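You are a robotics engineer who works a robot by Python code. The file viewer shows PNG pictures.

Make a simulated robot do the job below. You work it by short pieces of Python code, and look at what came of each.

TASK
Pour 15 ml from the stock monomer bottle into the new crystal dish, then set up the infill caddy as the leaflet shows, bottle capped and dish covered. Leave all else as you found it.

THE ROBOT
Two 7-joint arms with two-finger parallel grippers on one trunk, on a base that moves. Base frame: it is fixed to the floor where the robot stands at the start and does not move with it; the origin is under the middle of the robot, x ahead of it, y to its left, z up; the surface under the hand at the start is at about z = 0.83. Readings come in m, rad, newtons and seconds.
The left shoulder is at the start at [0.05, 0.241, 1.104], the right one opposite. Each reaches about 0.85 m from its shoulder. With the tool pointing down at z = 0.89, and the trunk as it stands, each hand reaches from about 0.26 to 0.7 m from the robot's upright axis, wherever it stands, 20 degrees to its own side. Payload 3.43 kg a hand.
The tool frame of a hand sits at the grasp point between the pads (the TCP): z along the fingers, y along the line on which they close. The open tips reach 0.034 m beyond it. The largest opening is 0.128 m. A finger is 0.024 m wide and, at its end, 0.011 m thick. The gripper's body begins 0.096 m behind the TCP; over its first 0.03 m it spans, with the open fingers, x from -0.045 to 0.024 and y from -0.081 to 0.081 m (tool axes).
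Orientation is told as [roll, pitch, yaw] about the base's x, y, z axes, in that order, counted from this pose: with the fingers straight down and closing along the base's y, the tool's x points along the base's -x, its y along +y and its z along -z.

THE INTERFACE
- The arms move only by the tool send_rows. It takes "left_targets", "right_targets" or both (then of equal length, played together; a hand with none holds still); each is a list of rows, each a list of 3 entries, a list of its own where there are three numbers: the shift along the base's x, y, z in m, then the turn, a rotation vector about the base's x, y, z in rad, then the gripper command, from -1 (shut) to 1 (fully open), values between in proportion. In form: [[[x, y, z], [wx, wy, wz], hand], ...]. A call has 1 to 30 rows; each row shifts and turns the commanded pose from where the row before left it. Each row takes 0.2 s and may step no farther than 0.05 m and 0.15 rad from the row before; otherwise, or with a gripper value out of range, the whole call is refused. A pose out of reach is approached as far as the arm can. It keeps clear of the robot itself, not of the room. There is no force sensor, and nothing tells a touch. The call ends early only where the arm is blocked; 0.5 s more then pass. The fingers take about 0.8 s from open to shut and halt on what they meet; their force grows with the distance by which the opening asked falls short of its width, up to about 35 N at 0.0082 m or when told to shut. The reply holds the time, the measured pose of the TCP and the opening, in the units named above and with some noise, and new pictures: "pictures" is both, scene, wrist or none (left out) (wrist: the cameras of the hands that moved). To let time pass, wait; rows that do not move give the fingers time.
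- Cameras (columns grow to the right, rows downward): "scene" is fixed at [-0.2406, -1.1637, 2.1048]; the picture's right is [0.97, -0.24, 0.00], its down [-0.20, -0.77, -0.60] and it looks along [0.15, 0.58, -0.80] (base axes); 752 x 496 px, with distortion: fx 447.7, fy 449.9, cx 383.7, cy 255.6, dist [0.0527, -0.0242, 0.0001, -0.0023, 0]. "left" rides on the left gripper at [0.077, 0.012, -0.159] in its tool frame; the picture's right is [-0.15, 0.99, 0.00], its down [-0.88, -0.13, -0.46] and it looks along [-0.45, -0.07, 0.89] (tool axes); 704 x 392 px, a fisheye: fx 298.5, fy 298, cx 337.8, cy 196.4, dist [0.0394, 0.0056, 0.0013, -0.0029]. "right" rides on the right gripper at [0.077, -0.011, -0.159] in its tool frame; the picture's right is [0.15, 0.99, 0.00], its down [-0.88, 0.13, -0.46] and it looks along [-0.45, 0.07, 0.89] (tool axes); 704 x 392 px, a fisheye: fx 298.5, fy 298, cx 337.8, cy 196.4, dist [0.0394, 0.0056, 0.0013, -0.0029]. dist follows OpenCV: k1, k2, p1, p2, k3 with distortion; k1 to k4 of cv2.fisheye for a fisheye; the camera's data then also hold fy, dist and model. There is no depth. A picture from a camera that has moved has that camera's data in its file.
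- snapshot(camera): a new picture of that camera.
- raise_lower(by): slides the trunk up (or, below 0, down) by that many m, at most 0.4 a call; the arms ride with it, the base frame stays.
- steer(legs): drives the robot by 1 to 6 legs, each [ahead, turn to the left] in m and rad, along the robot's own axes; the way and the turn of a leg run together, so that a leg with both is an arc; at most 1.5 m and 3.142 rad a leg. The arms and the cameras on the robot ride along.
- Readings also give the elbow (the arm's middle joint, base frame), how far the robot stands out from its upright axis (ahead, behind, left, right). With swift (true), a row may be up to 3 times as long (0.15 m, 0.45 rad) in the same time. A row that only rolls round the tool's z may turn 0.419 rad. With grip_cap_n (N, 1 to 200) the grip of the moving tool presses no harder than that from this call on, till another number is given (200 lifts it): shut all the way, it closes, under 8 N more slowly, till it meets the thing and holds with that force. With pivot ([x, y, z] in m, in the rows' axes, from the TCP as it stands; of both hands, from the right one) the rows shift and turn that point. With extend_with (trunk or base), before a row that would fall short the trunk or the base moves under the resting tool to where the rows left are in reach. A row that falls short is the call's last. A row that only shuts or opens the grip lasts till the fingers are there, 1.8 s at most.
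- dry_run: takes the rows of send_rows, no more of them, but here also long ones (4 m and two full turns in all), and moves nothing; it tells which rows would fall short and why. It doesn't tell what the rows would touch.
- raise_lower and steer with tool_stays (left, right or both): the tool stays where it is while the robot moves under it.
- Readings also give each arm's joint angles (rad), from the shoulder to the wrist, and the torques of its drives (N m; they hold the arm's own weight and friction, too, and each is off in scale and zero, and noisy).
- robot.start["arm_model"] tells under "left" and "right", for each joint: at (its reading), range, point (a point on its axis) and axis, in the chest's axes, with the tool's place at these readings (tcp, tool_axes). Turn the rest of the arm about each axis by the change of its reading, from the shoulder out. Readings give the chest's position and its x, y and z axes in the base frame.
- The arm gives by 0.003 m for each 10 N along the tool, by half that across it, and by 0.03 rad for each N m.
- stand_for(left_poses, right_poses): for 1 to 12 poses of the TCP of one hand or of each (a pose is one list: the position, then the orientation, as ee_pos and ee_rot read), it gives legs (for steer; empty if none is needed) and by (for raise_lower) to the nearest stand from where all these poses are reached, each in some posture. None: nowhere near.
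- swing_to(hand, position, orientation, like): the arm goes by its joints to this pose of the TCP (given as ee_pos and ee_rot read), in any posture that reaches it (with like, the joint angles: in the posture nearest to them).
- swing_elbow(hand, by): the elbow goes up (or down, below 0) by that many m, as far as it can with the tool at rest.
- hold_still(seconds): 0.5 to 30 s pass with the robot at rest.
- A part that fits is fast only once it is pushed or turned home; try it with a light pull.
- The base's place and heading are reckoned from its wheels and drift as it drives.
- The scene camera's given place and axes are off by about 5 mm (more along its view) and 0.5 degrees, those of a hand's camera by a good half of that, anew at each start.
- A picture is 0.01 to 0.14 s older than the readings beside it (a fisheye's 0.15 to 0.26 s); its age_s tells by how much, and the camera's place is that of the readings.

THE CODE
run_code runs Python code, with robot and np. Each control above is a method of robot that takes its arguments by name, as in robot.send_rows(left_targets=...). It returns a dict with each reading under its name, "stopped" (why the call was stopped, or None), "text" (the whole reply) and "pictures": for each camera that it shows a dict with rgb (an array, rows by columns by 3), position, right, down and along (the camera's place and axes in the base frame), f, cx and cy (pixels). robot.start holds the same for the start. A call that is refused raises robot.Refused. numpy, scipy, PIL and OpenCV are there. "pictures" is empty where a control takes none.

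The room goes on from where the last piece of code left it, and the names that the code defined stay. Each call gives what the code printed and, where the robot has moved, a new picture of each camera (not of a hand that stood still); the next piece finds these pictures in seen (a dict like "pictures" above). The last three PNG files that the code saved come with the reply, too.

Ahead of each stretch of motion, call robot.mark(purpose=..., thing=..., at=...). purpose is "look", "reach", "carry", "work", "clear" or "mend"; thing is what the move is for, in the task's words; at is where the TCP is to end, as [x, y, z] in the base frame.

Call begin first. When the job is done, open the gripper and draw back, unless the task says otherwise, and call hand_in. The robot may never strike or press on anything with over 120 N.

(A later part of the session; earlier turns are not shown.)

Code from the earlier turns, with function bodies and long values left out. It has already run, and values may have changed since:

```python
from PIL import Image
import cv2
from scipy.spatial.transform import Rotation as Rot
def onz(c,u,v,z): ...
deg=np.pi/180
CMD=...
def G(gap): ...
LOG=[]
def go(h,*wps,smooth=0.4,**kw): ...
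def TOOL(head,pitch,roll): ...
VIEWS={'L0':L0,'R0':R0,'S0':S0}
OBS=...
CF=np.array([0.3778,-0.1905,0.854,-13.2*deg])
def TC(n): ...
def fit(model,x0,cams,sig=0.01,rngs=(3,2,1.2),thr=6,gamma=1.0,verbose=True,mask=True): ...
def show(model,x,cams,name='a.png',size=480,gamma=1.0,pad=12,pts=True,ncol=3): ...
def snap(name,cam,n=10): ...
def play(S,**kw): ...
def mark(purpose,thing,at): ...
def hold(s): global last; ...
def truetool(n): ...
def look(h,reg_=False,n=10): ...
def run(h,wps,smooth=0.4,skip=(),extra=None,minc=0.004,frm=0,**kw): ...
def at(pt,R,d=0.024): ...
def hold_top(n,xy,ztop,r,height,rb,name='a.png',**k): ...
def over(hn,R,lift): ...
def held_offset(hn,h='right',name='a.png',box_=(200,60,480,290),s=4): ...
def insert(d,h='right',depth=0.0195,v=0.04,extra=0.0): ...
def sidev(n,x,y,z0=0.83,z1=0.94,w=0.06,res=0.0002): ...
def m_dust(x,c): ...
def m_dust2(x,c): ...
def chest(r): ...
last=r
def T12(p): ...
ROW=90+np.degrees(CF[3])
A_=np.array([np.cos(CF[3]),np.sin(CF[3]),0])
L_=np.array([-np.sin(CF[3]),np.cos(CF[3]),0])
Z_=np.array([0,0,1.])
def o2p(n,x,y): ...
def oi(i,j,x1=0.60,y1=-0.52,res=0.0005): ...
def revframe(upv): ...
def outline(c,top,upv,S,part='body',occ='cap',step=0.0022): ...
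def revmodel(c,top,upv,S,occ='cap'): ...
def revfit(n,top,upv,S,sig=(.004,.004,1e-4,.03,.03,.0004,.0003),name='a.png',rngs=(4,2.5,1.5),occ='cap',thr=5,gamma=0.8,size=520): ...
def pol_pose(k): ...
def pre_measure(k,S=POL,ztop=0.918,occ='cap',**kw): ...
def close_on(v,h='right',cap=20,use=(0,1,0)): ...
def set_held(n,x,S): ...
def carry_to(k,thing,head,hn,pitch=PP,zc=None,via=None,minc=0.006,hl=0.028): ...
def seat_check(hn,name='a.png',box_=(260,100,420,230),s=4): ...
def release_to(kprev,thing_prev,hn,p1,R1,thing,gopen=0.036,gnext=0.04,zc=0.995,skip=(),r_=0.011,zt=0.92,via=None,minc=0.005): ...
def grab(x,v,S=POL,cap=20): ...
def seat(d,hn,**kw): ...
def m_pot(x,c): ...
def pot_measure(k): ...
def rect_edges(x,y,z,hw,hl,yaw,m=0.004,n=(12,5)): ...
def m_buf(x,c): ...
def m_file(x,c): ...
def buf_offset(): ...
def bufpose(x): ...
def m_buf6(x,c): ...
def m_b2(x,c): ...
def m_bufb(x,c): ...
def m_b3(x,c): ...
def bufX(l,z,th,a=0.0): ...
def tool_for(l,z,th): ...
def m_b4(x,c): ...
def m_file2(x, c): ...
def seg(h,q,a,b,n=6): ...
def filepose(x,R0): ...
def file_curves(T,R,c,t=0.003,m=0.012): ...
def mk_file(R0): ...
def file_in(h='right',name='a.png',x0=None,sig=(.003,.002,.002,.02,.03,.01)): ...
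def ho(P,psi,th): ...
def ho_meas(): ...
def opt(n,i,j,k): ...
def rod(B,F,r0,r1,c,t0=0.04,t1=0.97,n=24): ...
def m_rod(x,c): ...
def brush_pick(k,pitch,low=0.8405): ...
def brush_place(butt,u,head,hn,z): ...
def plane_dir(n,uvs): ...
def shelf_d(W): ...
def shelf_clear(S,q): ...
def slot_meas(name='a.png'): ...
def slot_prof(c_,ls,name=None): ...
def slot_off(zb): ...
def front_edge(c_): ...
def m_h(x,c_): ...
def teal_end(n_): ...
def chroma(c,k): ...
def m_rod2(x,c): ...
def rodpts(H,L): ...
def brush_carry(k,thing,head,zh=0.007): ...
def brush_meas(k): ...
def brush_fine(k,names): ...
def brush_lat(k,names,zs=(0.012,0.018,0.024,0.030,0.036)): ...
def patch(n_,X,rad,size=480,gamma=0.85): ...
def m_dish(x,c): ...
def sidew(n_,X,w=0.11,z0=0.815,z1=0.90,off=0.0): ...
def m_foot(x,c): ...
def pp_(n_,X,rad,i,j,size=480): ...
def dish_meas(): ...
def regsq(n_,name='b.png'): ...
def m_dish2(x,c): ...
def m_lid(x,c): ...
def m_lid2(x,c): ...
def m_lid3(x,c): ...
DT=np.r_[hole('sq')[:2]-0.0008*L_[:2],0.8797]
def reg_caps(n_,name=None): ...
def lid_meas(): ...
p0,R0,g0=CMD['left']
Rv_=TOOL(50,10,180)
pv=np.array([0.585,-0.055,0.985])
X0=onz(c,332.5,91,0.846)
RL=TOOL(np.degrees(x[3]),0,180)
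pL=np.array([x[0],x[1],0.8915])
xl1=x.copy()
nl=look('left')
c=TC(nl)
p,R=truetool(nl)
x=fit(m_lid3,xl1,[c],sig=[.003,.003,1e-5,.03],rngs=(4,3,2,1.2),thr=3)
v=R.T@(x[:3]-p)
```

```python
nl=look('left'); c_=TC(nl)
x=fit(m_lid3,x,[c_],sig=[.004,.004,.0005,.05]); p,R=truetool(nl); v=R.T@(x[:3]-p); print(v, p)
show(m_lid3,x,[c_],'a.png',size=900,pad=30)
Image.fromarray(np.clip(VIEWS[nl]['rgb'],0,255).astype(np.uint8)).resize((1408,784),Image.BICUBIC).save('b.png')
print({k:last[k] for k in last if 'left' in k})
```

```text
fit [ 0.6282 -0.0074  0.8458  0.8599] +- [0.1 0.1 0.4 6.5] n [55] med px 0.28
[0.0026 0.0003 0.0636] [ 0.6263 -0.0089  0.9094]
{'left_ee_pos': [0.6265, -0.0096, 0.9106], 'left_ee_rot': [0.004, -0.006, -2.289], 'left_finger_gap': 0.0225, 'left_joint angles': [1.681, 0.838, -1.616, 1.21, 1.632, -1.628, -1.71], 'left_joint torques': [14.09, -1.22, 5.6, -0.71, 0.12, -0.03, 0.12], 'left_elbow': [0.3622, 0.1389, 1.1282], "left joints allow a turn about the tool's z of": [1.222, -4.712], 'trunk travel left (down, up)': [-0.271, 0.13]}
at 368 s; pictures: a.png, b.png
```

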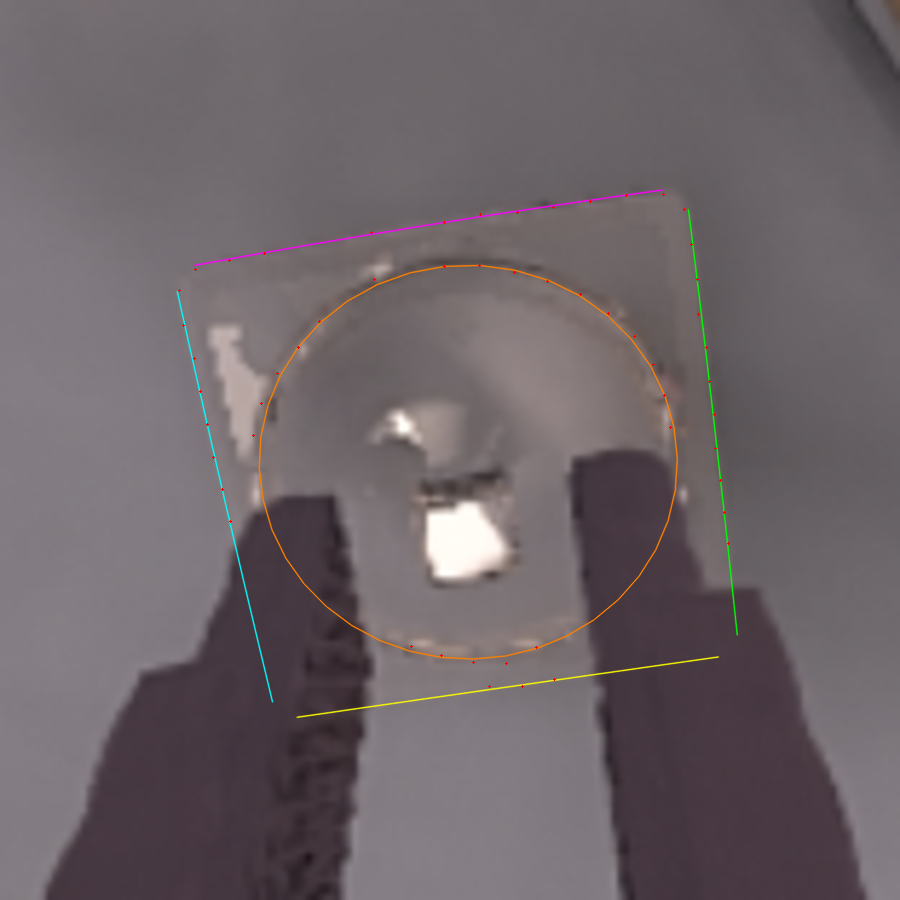

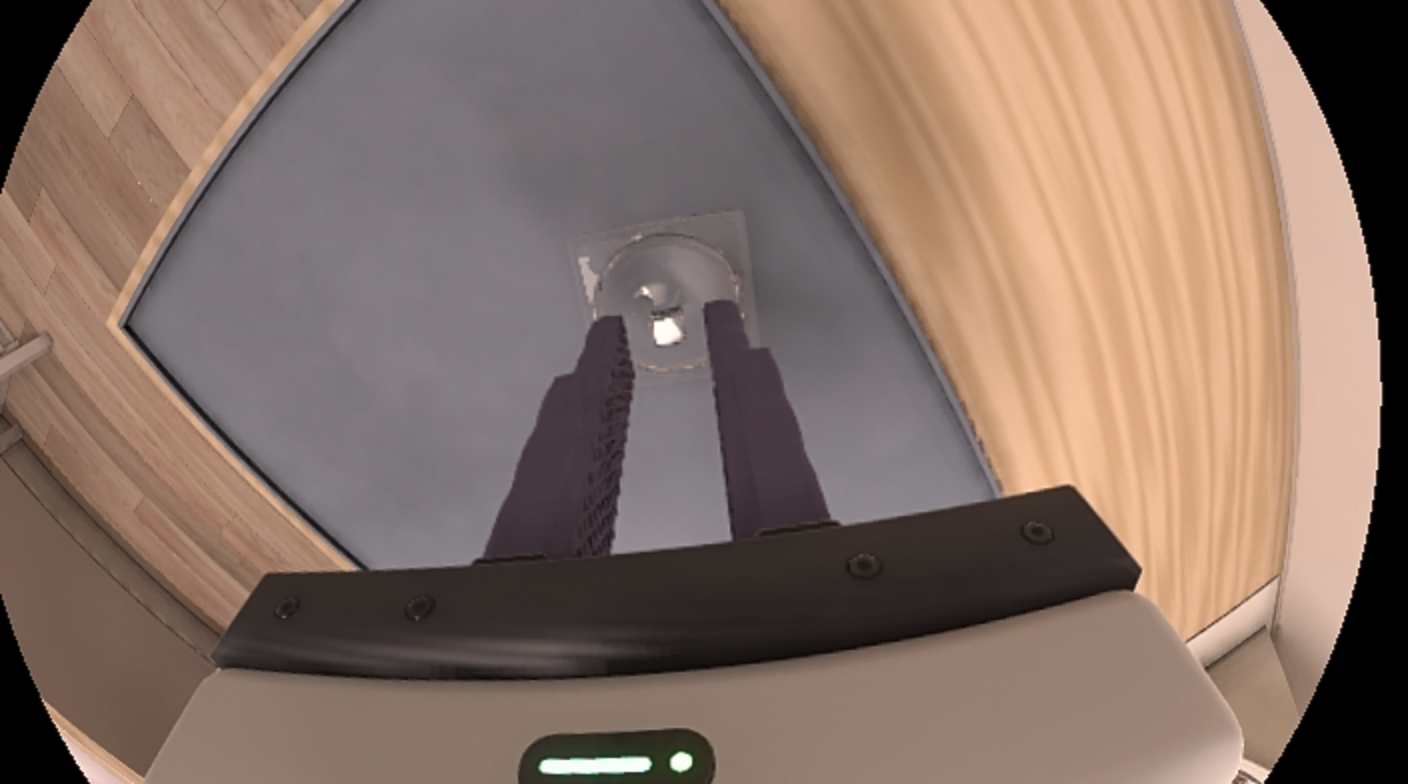

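```python
Rl=CMD['left'][1]; pg=CMD['left'][0]+Rl@[0.0025,0.0003,0]; pg[2]=0.8930
mark('mend','crystal dish lid',pg)
pm=pg.copy(); pm[2]=0.901
r=go('left',dict(p=pm,g=G(0.0185),v=0.025),dict(p=pg,v=0.012))
print(r['left_joint torques'])
nl=look('left'); c_=TC(nl)
x2=fit(m_lid3,x,[c_],sig=[.004,.004,.0005,.05]); p,R=truetool(nl); v=R.T@(x2[:3]-p); print(v, p)
show(m_lid3,x2,[c_],'a.png',size=900,pad=30)
```

```text
left t 369.9 pos [ 0.6292 -0.0072  0.894 ] err [-0.2687 -0.6182  1.    ] roterr [-0.0072  0.0009 -0.0017] gap 0.0183 q [ 1.65  0.84 -1.62  1.2   1.62 -1.6  -1.72] elb [0.37 0.14 1.12]
[13.75, -1.55, 5.54, -0.21, 0.1, 0.06, 0.13]
fit [ 0.6279 -0.0081  0.8434  0.8607] +- [0.2 0.2 0.9 7.3] n [43] med px 0.32
[-0.0009  0.0003  0.0487] [ 0.6283 -0.0069  0.8921]
at 370 s; pictures: scene, left, a.png
```

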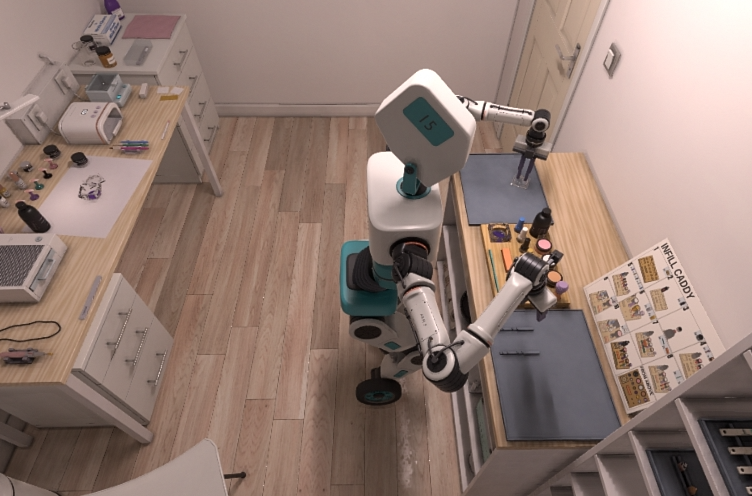

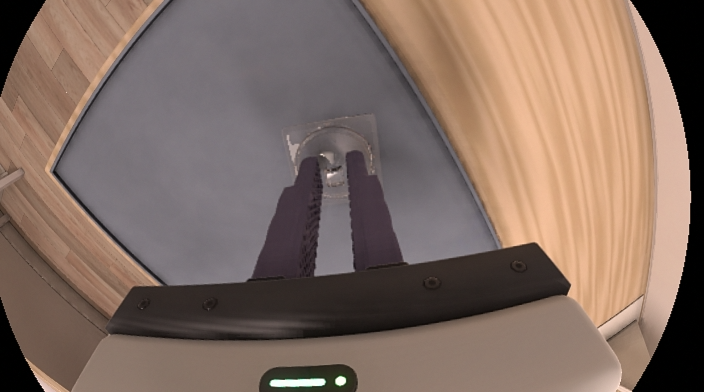

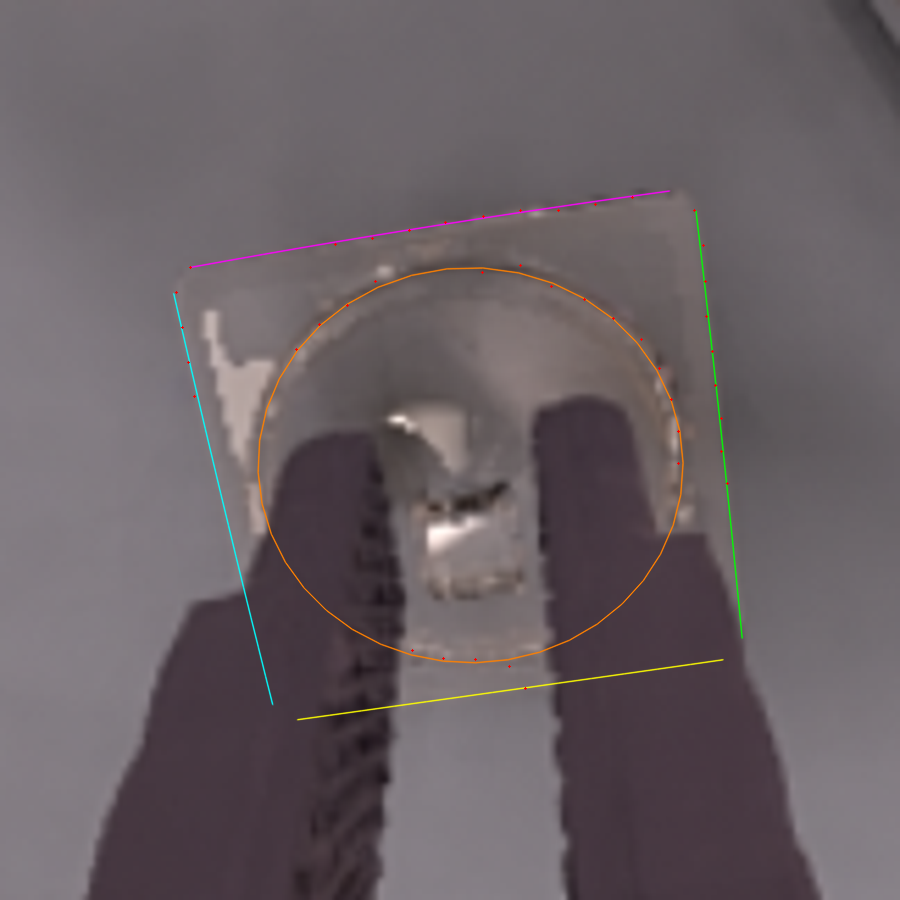

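```python
nms=[k for k in VIEWS if k.startswith('L')][-3:]; print(nms)
ims=[]
for n_ in nms[-2:]:
    im=np.clip(VIEWS[n_]['rgb'],0,255).astype(np.uint8)[110:210,280:390]
    im=np.clip((im.astype(float)-40)*2.2,0,255).astype(np.uint8)
    ims.append(cv2.resize(im,None,fx=7,fy=7,interpolation=cv2.INTER_CUBIC))
Image.fromarray(np.hstack(ims)).save('a.png')
for l in LOG[-8:]: print(l['t'],l['left_ee_pos'],l['left_joint torques'],l['left_finger_gap'])
```

```text
['L133', 'L134', 'L135']
354.8 [0.6447, 0.002, 0.91] [14.06, -1.64, 5.11, -0.74, 0.14, -0.06, 0.06] 0.0361
356.3 [0.6468, 0.003, 0.8971] [14.43, -1.17, 5.19, -0.45, 0.08, 0.07, 0.07] 0.0308
358.1 [0.6468, 0.003, 0.8971] [14.5, -1.51, 5.44, -0.63, 0.11, 0.05, 0.08] 0.0111
359.0 [0.6473, 0.0023, 0.9086] [14.89, -1.75, 5.36, -0.89, 0.13, -0.08, 0.1] 0.011
362.9 [0.4209, -0.2559, 0.9487] [12.07, -0.26, 6.04, -1.55, 0.14, 0.05, 0.08] 0.0002
366.0 [0.5841, -0.0551, 0.9849] [12.76, -2.54, 5.88, -1.09, -0.1, -0.03, 0.13] 0.0398
368.2 [0.6265, -0.0096, 0.9106] [14.09, -1.22, 5.6, -0.71, 0.12, -0.03, 0.12] 0.0225
369.9 [0.6292, -0.0072, 0.894] [13.75, -1.55, 5.54, -0.21, 0.1, 0.06, 0.13] 0.0183
at 370 s; pictures: a.png
```

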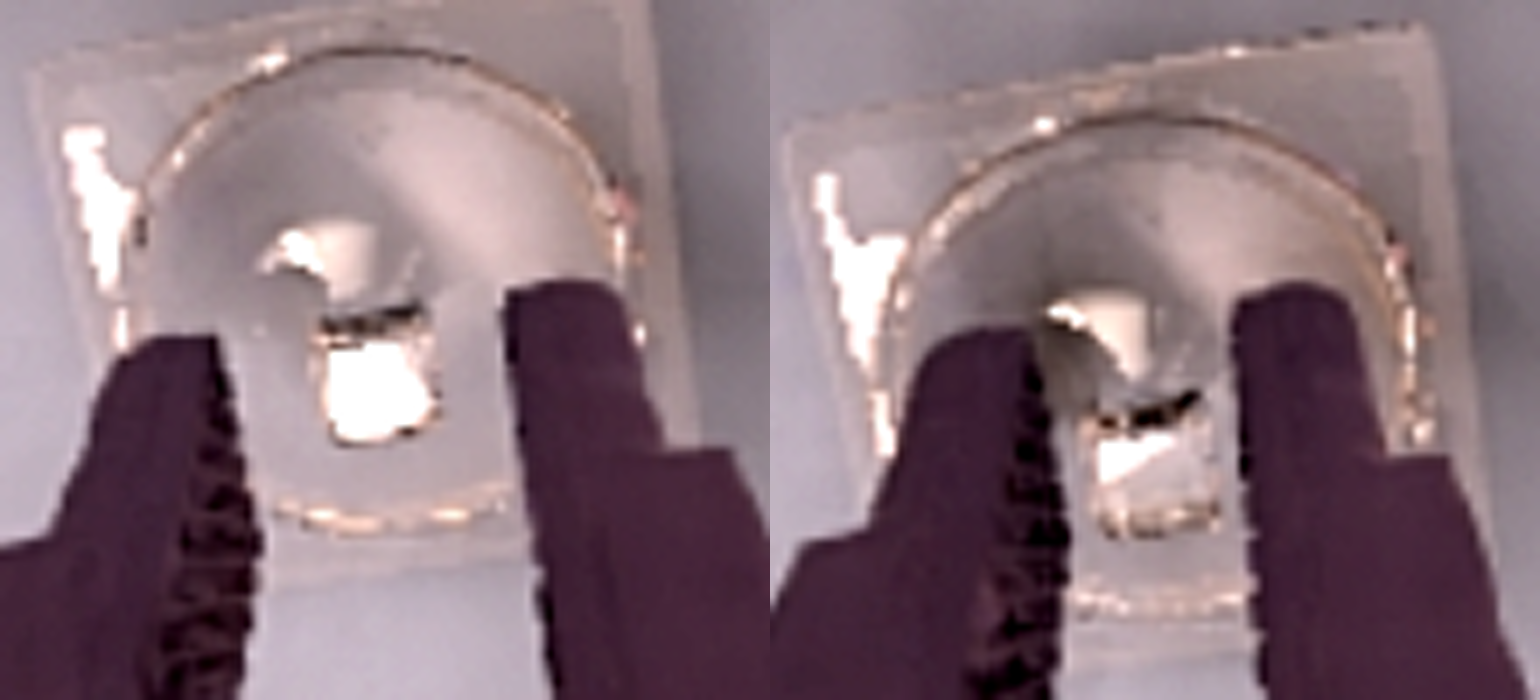

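```python
pg=CMD['left'][0].copy(); pg[2]=0.8912
r=go('left',dict(p=pg,v=0.008),smooth=0.2)
print(r['left_joint torques'])
nl=look('left'); p,R=truetool(nl); print(p)
nms=[k for k in VIEWS if k.startswith('L')][-2:]
ims=[]
for n_ in nms:
    im=np.clip(VIEWS[n_]['rgb'],0,255).astype(np.uint8)[110:210,280:390]
    im=np.clip((im.astype(float)-40)*2.2,0,255).astype(np.uint8)
    ims.append(cv2.resize(im,None,fx=7,fy=7,interpolation=cv2.INTER_CUBIC))
Image.fromarray(np.hstack(ims)).save('a.png')
```

```text
left t 370.7 pos [ 0.629  -0.0071  0.8917] err [-0.4687 -0.5182  0.5   ] roterr [-0.0085 -0.0006 -0.0037] gap 0.0186 q [ 1.65  0.84 -1.62  1.21  1.62 -1.59 -1.72] elb [0.36 0.14 1.12]
[12.95, -0.66, 5.15, -0.15, 0.24, -0.19, 0.13]
[ 0.6277 -0.0072  0.8914]
at 371 s; pictures: scene, a.png
```

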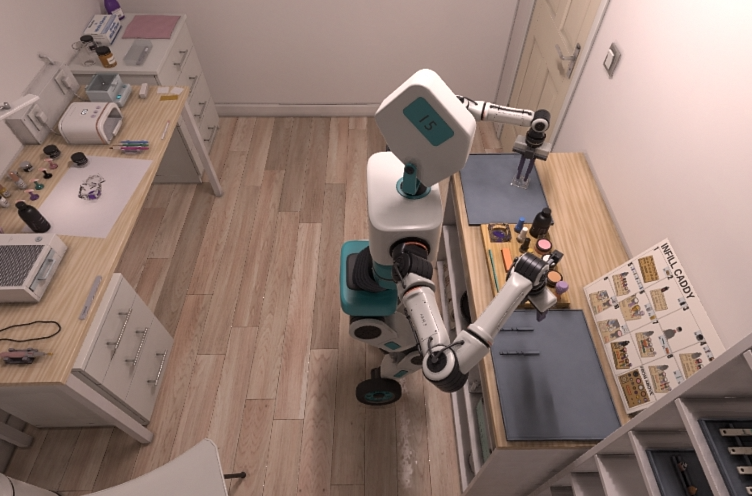

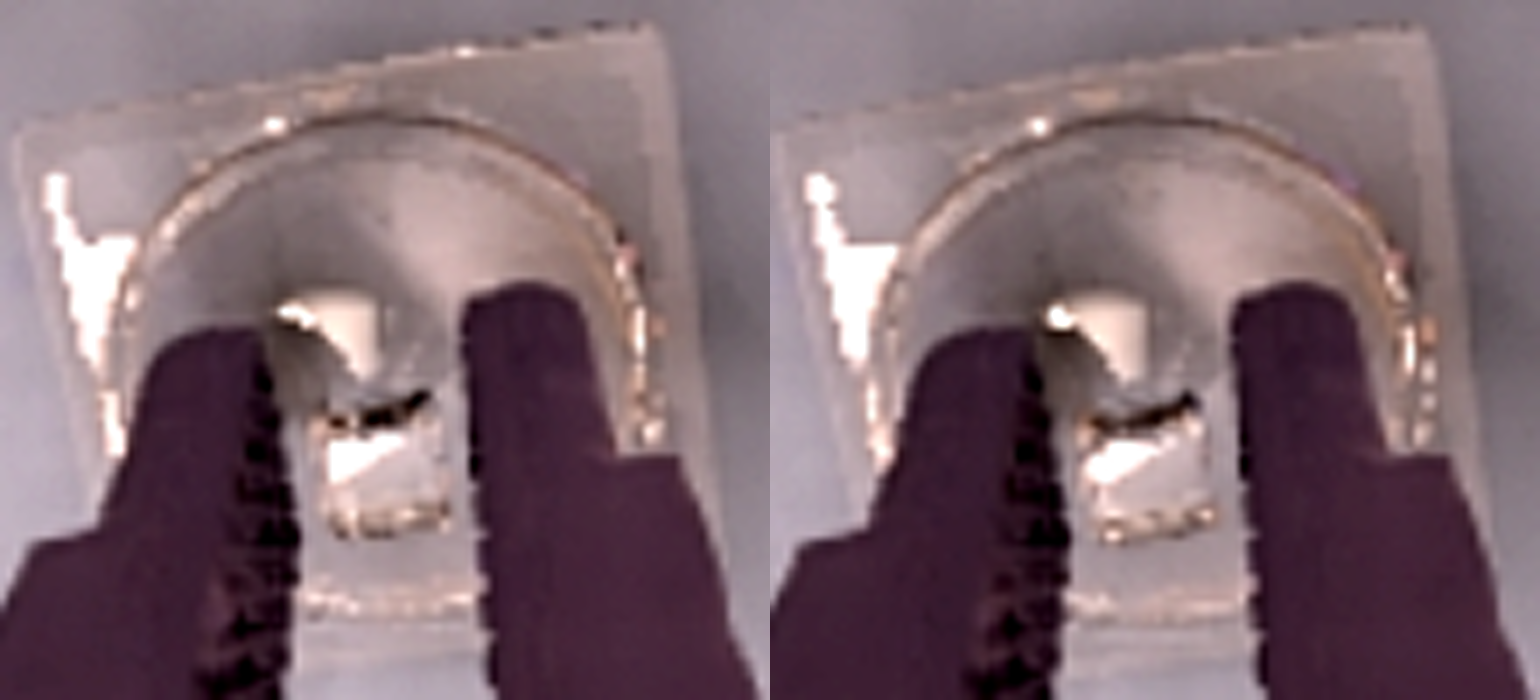

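```python
pg=CMD['left'][0].copy(); pg[2]=0.8920
r=play({'left':[[pg,CMD['left'][1],-1.0]]*7},grip_cap_n=12)
print(r['left_joint torques'])
nl=look('left'); c_=TC(nl); p,R=truetool(nl); print(p)
x=fit(m_lid3,[x[0],x[1],0.846,x[3]],[c_],sig=[.004,.004,.0003,.05]); v=R.T@(x[:3]-p); print(v)
HLd=dict(c=R.T@(x[:3]-p),up=R.T@Z_,yaw=x[3]-np.arctan2(R[1,0],R[0,0]),zg=pg[2]); print(HLd); NG=nl
def lidcmp(nms,name='a.png'):
    ims=[]
    for n_ in nms:
        im=np.clip(VIEWS[n_]['rgb'],0,255).astype(np.uint8)[105:215,275:390]
        im=np.clip((im.astype(float)-40)*2.0,0,255).astype(np.uint8)
        ims.append(cv2.resize(im,None,fx=6,fy=6,interpolation=cv2.INTER_CUBIC))
    Image.fromarray(np.hstack(ims)).save(name)
lidcmp([k for k in VIEWS if k.startswith('L')][-2:]); show(m_lid3,x,[c_],'b.png',size=700,pad=20)
```

```text
left t 373.1 pos [ 0.6271 -0.0072  0.8933] err [-2.3687 -0.6182  1.3   ] roterr [-0.007  -0.0019 -0.0037] gap 0.0113 q [ 1.65  0.84 -1.62  1.21  1.62 -1.59 -1.72] elb [0.36 0.14 1.12]
[12.71, -1.04, 4.67, -0.54, 0.15, -0.12, 0.11]
[ 0.6269 -0.0063  0.892 ]
fit [ 0.6272 -0.0068  0.846   0.8533] +- [0.1 0.1 0.3 6.3] n [51] med px 0.29
[0.0001 0.0003 0.0461]
{'c': array([0.0001, 0.0003, 0.0461]), 'up': array([-0.004 ,  0.0053, -1.    ]), 'yaw': np.float64(0.0008393151181214087), 'zg': np.float64(0.892)}
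at 373 s; pictures: scene, left, a.png, b.png
```

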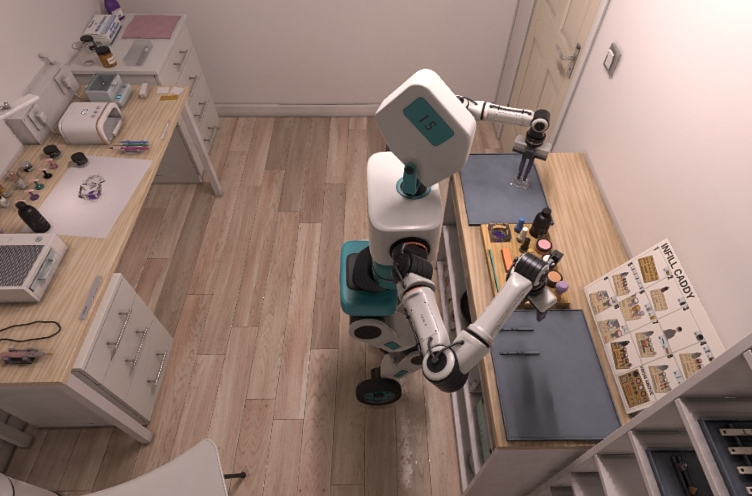

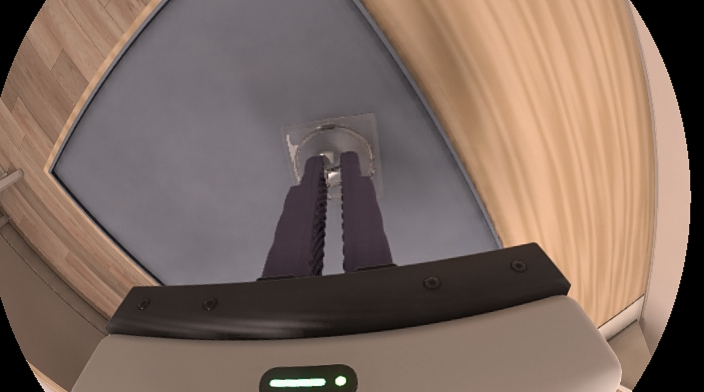

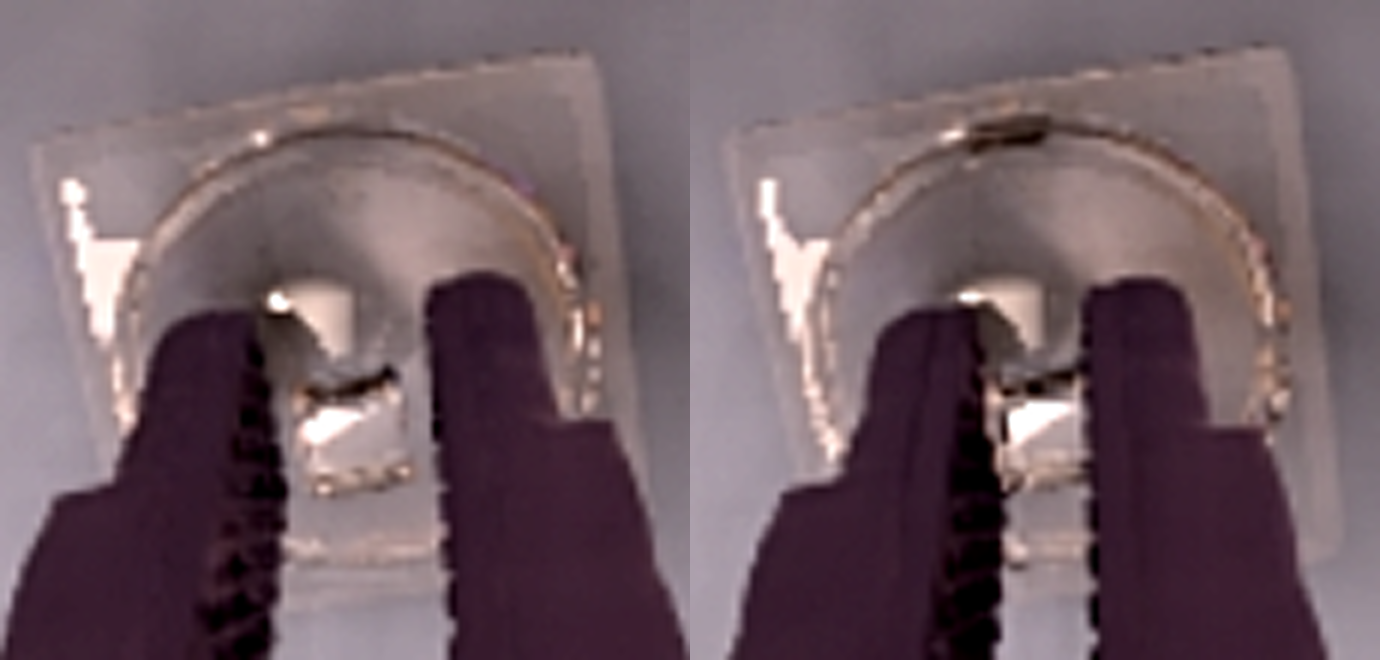

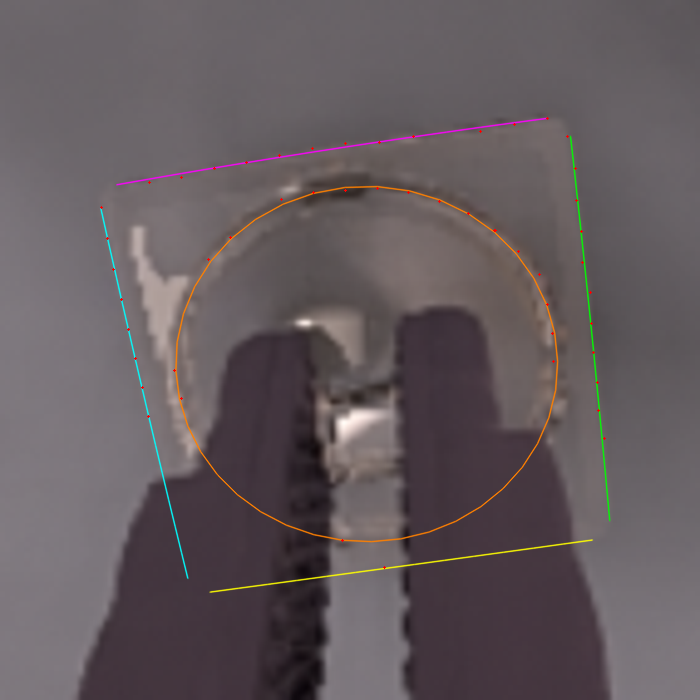

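```python
p1=CMD['left'][0].copy(); p1[2]=0.9005
r=go('left',dict(p=p1,v=0.015))
n1=look('left'); r=hold(2.5); print(r['left_finger_gap'],r['t']); n2=look('left')
for n_ in (n1,n2):
    c_=TC(n_); p,R=truetool(n_); C=p+R@HLd['c']
    xx=fit(m_lid3,[*C,np.arctan2(R[1,0],R[0,0])+HLd['yaw']],[c_],sig=[.002,.002,.002,.05]); print(R.T@(xx[:3]-p))
lidcmp([NG,n1,n2])
```

```text
left t 374.4 pos [ 0.6294 -0.0067  0.9016] err [-0.0687 -0.1182  1.1   ] roterr [-0.0084 -0.002  -0.0017] gap 0.0113 q [ 1.66  0.84 -1.61  1.2   1.62 -1.61 -1.72] elb [0.37 0.14 1.12]
0.0113 376.9
fit [ 0.6295 -0.0082  0.8533  0.8511] +- [0.2 0.2 0.6 7.3] n [50] med px 0.37
[0.0002 0.0003 0.0461]
fit [ 0.6294 -0.0082  0.8532  0.8572] +- [0.2 0.2 0.6 6.5] n [54] med px 0.34
[-0.0001  0.0003  0.0462]
at 377 s; pictures: scene, left
```

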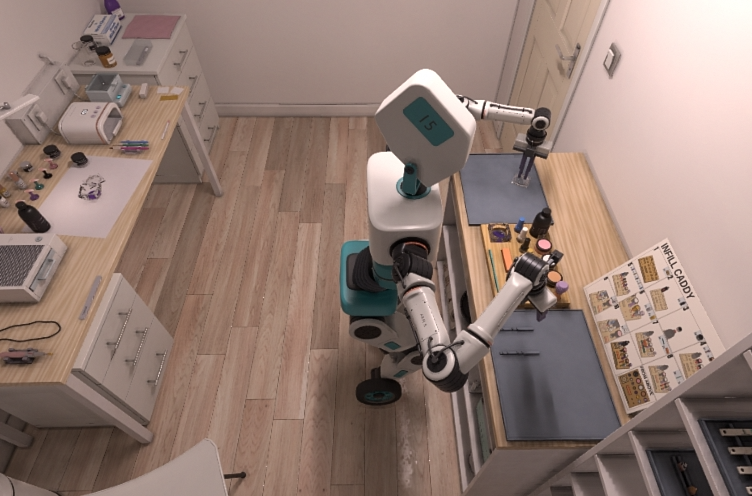

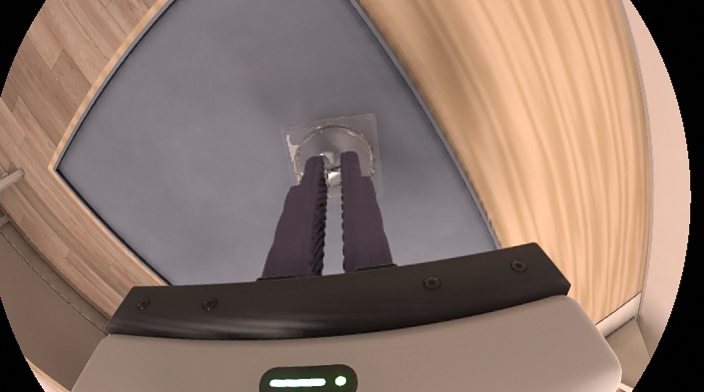

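View a.png

```text
The path a.png is not an absolute path, it should start with `/`. Maybe you meant /a.png?
```

```python
lidcmp([NG,n1,n2],'c.png')
Rq=TOOL(ROW,0,180); print(Rq, CMD['left'][1], np.degrees(Rot.from_matrix(Rq@CMD['left'][1].T).as_rotvec()))
ph=(DT-Rq@HLd['c'])+np.array([0.002,-0.001,0]); ph[2]=0.892+0.050; print(DT,ph)
print({k:np.round(v,3) for k,v in OBS.items()})
print(CF, A_,L_)
```

```text
[[ 0.2353  0.9719  0.    ]
 [ 0.9719 -0.2353  0.    ]
 [ 0.      0.     -1.    ]] [[ 0.6568  0.7541  0.    ]
 [ 0.7541 -0.6568  0.    ]
 [ 0.      0.     -1.    ]] [ 0.      0.     27.4455]
[ 0.4208 -0.2554  0.8797] [ 0.4225 -0.2564  0.942 ]
{'bottle': array([ 0.56 , -0.282,  0.029,  0.976]), 'pjar': array([ 0.543, -0.354,  0.027,  0.889]), 'wjar': array([ 0.527, -0.421,  0.027,  0.889]), 'ojar': array([ 0.51 , -0.488,  0.027,  0.889]), 'dust': array([ 0.497, -0.545,  0.019,  0.932]), 'blue': array([ 0.498, -0.252,  0.011,  0.92 ]), 'white': array([ 0.487, -0.297,  0.011,  0.92 ]), 'black': array([ 0.476, -0.343,  0.011,  0.92 ]), 'gold': array([ 0.465, -0.388,  0.011,  0.92 ]), 'purple': array([ 0.454, -0.434,  0.011,  0.92 ]), 'purplelo': array([ 0.454, -0.434,  0.015,  0.879]), 'ysmall': array([ 0.443, -0.479,  0.016,  0.891]), 'wsmall': array([ 0.432, -0.525,  0.016,  0.891]), 'buf': array([ 0.4  , -0.373,  0.012,  0.872]), 'buf2': array([ 0.408, -0.339,  0.014,  0.872]), 'buf3': array([ 0.391, -0.407,  0.014,  0.872]), 'file0': array([ 0.319, -0.481,  0.006,  0.868]), 'file1': array([ 0.323, -0.466,  0.006,  0.868]), 'file2': array([ 0.326, -0.451,  0.006,  0.868]), 'file3': array([ 0.33 , -0.436,  0.006,  0.868]), 'file4': array([ 0.334, -0.421,  0.006,  0.868]), 'file5': array([ 0.337, -0.406,  0.006,  0.868]), 'file6': array([ 0.341, -0.391,  0.006,  0.868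]), 'file7': array([ 0.344, -0.376,  0.006,  0.868]), 'file8': array([ 0.348, -0.361,  0.006,  0.868]), 'file9': array([ 0.352, -0.346,  0.006,  0.868]), 'file10': array([ 0.355, -0.331,  0.006,  0.868]), 'file11': array([ 0.359, -0.316,  0.006,  0.868]), 'green': array([ 0.367, -0.506,  0.012,  1.006]), 'pink': array([ 0.377, -0.465,  0.012,  1.015]), 'dish': array([ 0.421, -0.255,  0.037,  0.883])}
[ 0.3708 -0.1912  0.859  -0.2375] [ 0.9719 -0.2353  0.    ] [0.2353 0.9719 0.    ]
at 377 s; pictures: none, as the robot has not moved
```

```python
ph=(DT-Rq@HLd['c'])+np.array([0.0012,-0.0005,0]); ph[2]=0.892+0.050
pa=ph+L_*0.135; pa[2]=0.904
mark('carry','crystal dish lid',[ph[0],ph[1],0.928])
r=run('left',[dict(p=pa,R=Rq,v=0.11,w=0.3)],smooth=0.8)
n3=look('left'); c_=TC(n3); p,R=truetool(n3); C=p+R@HLd['c']
xx=fit(m_lid3,[*C,np.arctan2(R[1,0],R[0,0])+HLd['yaw']],[c_],sig=[.002,.002,.002,.05]); print(R.T@(xx[:3]-p), r['left_finger_gap'])
lidcmp([n2,n3],'c.png')
```

```text
left clear: desk 0.034@0, bottle 0.077@13, dish 0.085@13, blue 0.098@13
left t 380.2 pos [ 0.4524 -0.1259  0.9043] err [-1.0592 -1.2009  0.3   ] roterr [-0.0019 -0.0036 -0.0037] gap 0.0113 q [ 1.72  0.91 -1.62  2.    1.68 -1.6  -0.52] elb [0.35 0.16 1.13]
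fit [ 0.4535 -0.126   0.8576  1.3273] +- [0.1 0.2 0.5 5.5] n [56] med px 0.33
[0.0002 0.0003 0.0463] 0.0113
at 380 s; pictures: scene, left, c.png
```

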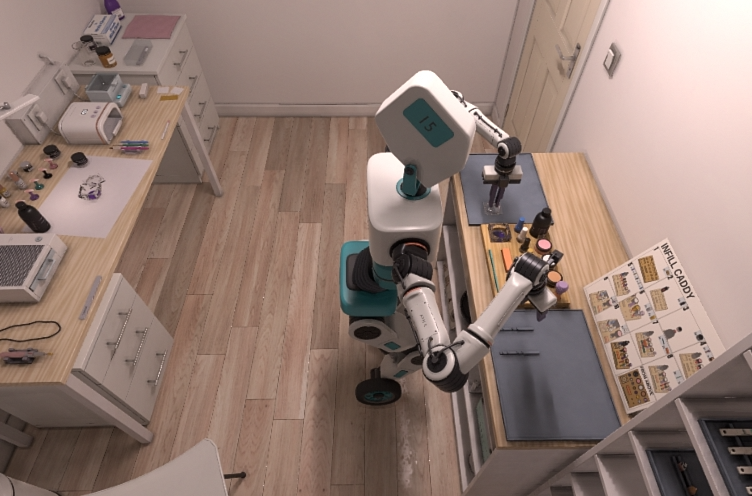

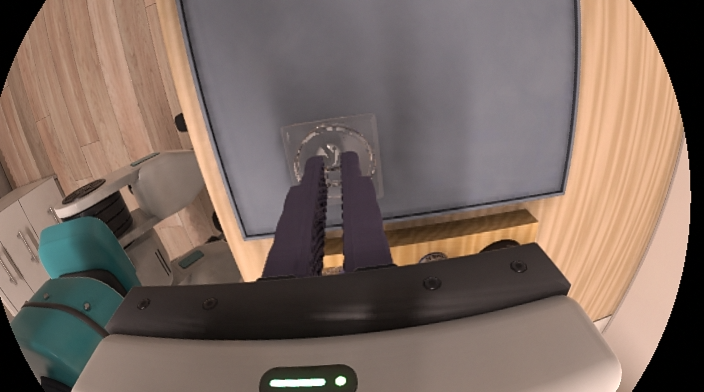

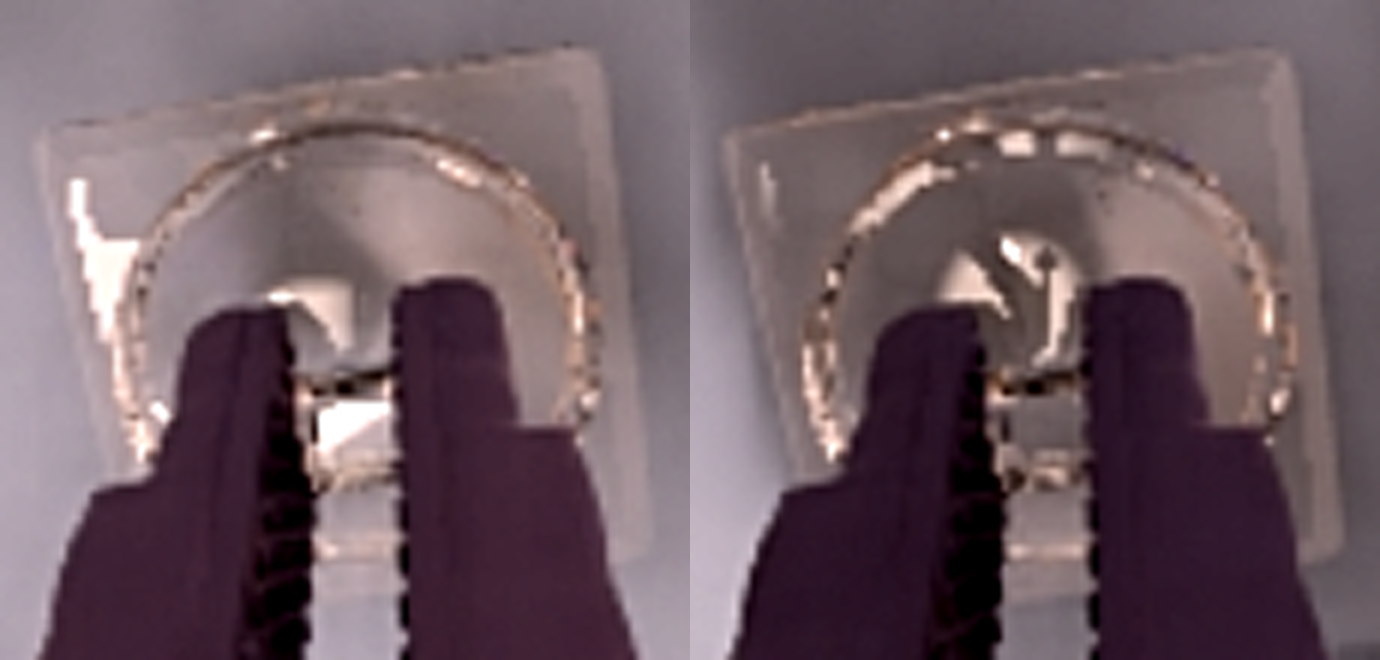

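```python
pb=ph+L_*0.09; pb[2]=0.944
r=run('left',[dict(p=pb,v=0.07),dict(p=ph,v=0.08)],smooth=0.6,skip=('dish',))
print(r['left_finger_gap'])
d,nl=lid_meas(); lidcmp([n3,nl],'c.png')
```

```text
left clear: desk 0.039@0, blue 0.043@10, white 0.045@12, buf2 0.068@12
left t 383.1 pos [ 0.4212 -0.2564  0.942 ] err [-0.4973 -0.4904 -0.    ] roterr [-0.0019 -0.0036 -0.0037] gap 0.0113 q [ 1.77  0.5  -1.56  1.86  1.77 -1.62 -0.24] elb [0.4  0.04 1.16]
0.0113
fit [ 0.0026 -0.003   0.0015] +- [0.2 0.1 0.3] n [83] med px 0.27
R142 reg 0 [0. 0. 0. 0. 0. 0.] med px nan
dish-lid mm a 2.1 l -0.8 z -16.7 yaw diff 0.05 lean [ 0.0008 -0.0018  1.    ]
at 383 s; pictures: scene, left, b.png, a.png, c.png
```

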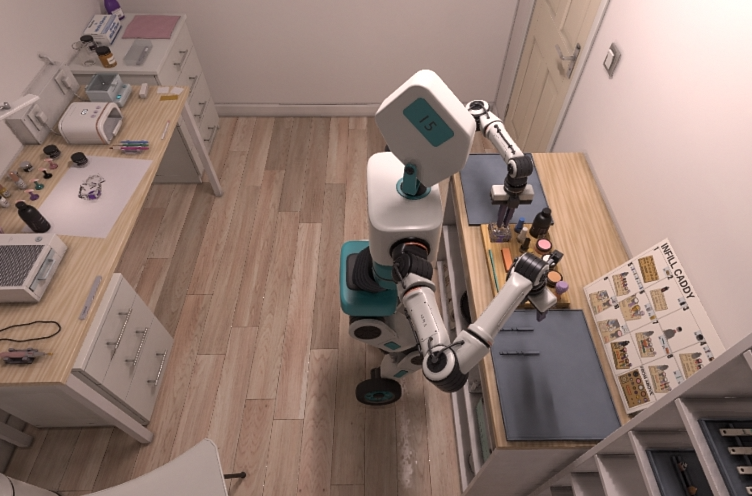

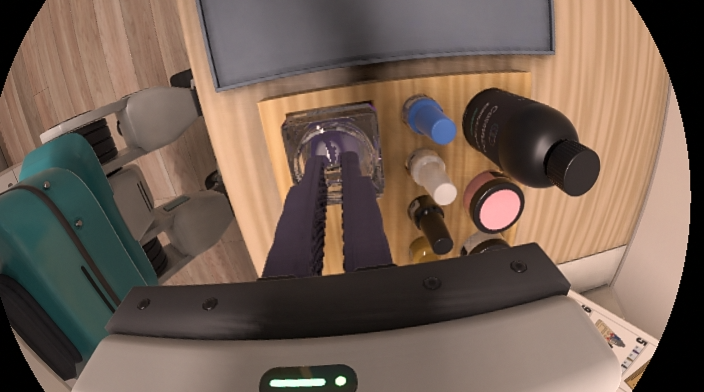

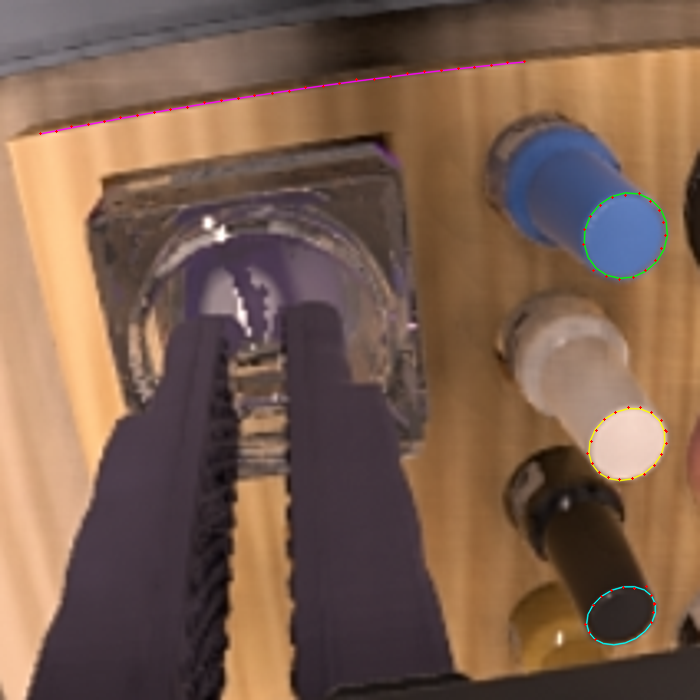

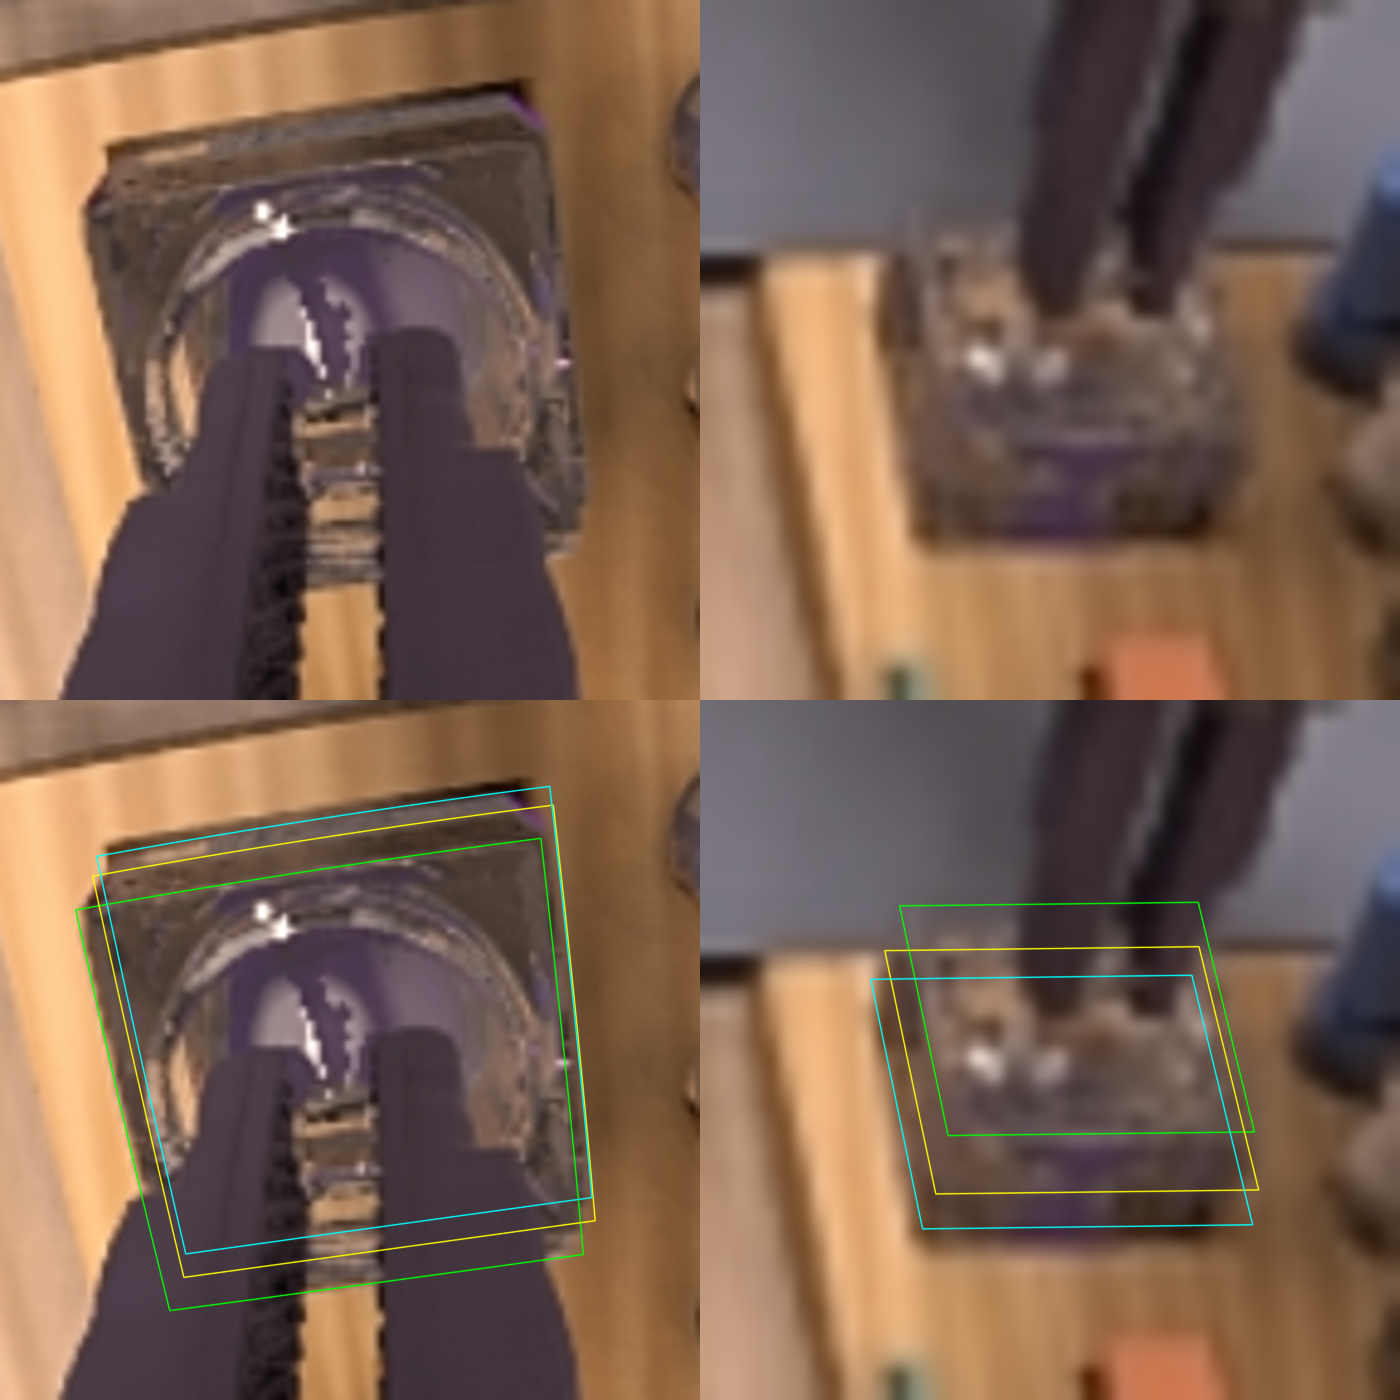

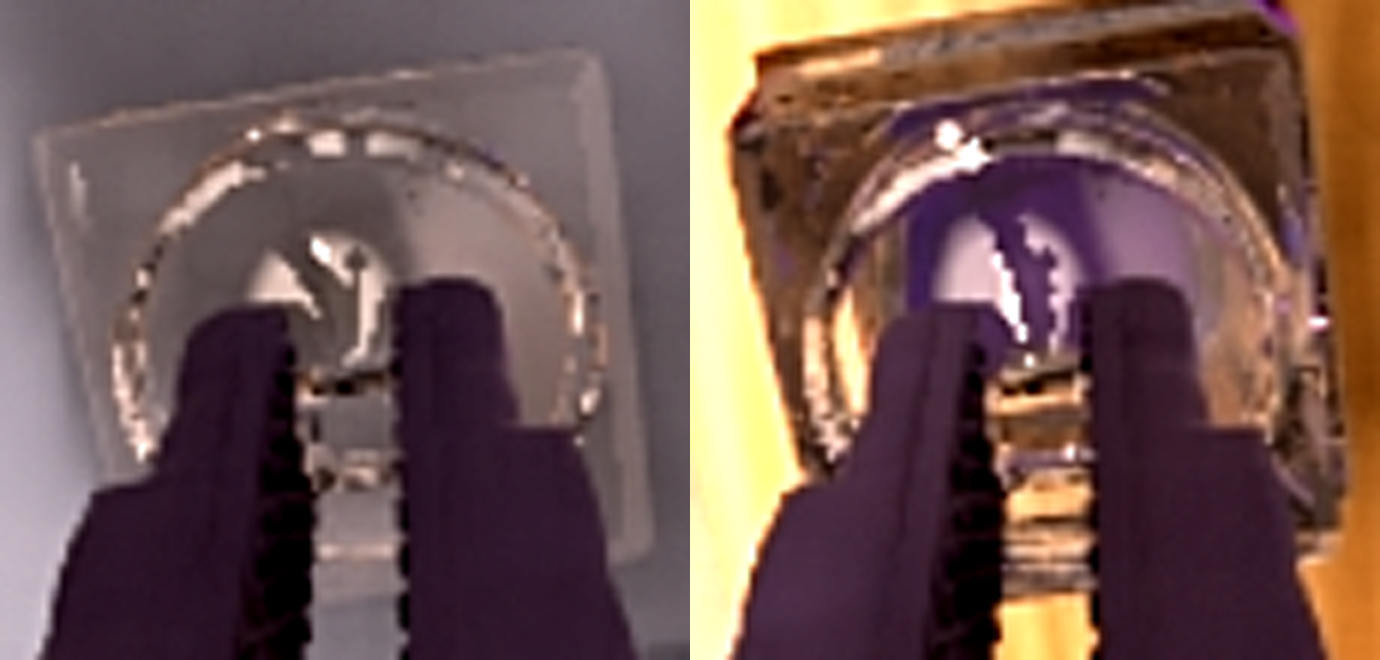

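```python
pc=CMD['left'][0]+A_*0.0017-L_*0.0006; pm=pc.copy(); pm[2]=0.938; pc[2]=0.9305
r=go('left',dict(p=pm,v=0.012),dict(p=pc,v=0.01),smooth=0.3)
print(r['left_joint torques'],LOG[-2]['left_joint torques'])
n4=nl; d,nl=lid_meas(); lidcmp([n4,nl],'c.png')
```

```text
left t 384.9 pos [ 0.4214 -0.2578  0.9353] err [-1.8084 -0.9073  4.8   ] roterr [-0.0077 -0.0022 -0.0027] gap 0.0113 q [ 1.75  0.5  -1.56  1.86  1.75 -1.61 -0.24] elb [0.4  0.04 1.15]
[9.1, -0.01, 3.25, -0.72, -0.26, -0.21, 0.05] [12.22, -0.08, 6.23, -1.31, 0.07, 0.07, 0.11]
fit [0.0042 0.0001 0.0002] +- [0.2 0.1 0.3] n [80] med px 0.28
R144 reg 0 [0. 0. 0. 0. 0. 0.] med px nan
dish-lid mm a 1.3 l 3.0 z -7.9 yaw diff 0.07 lean [0.0011 0.0036 1.    ]
at 385 s; pictures: scene, left, b.png, a.png, c.png
```

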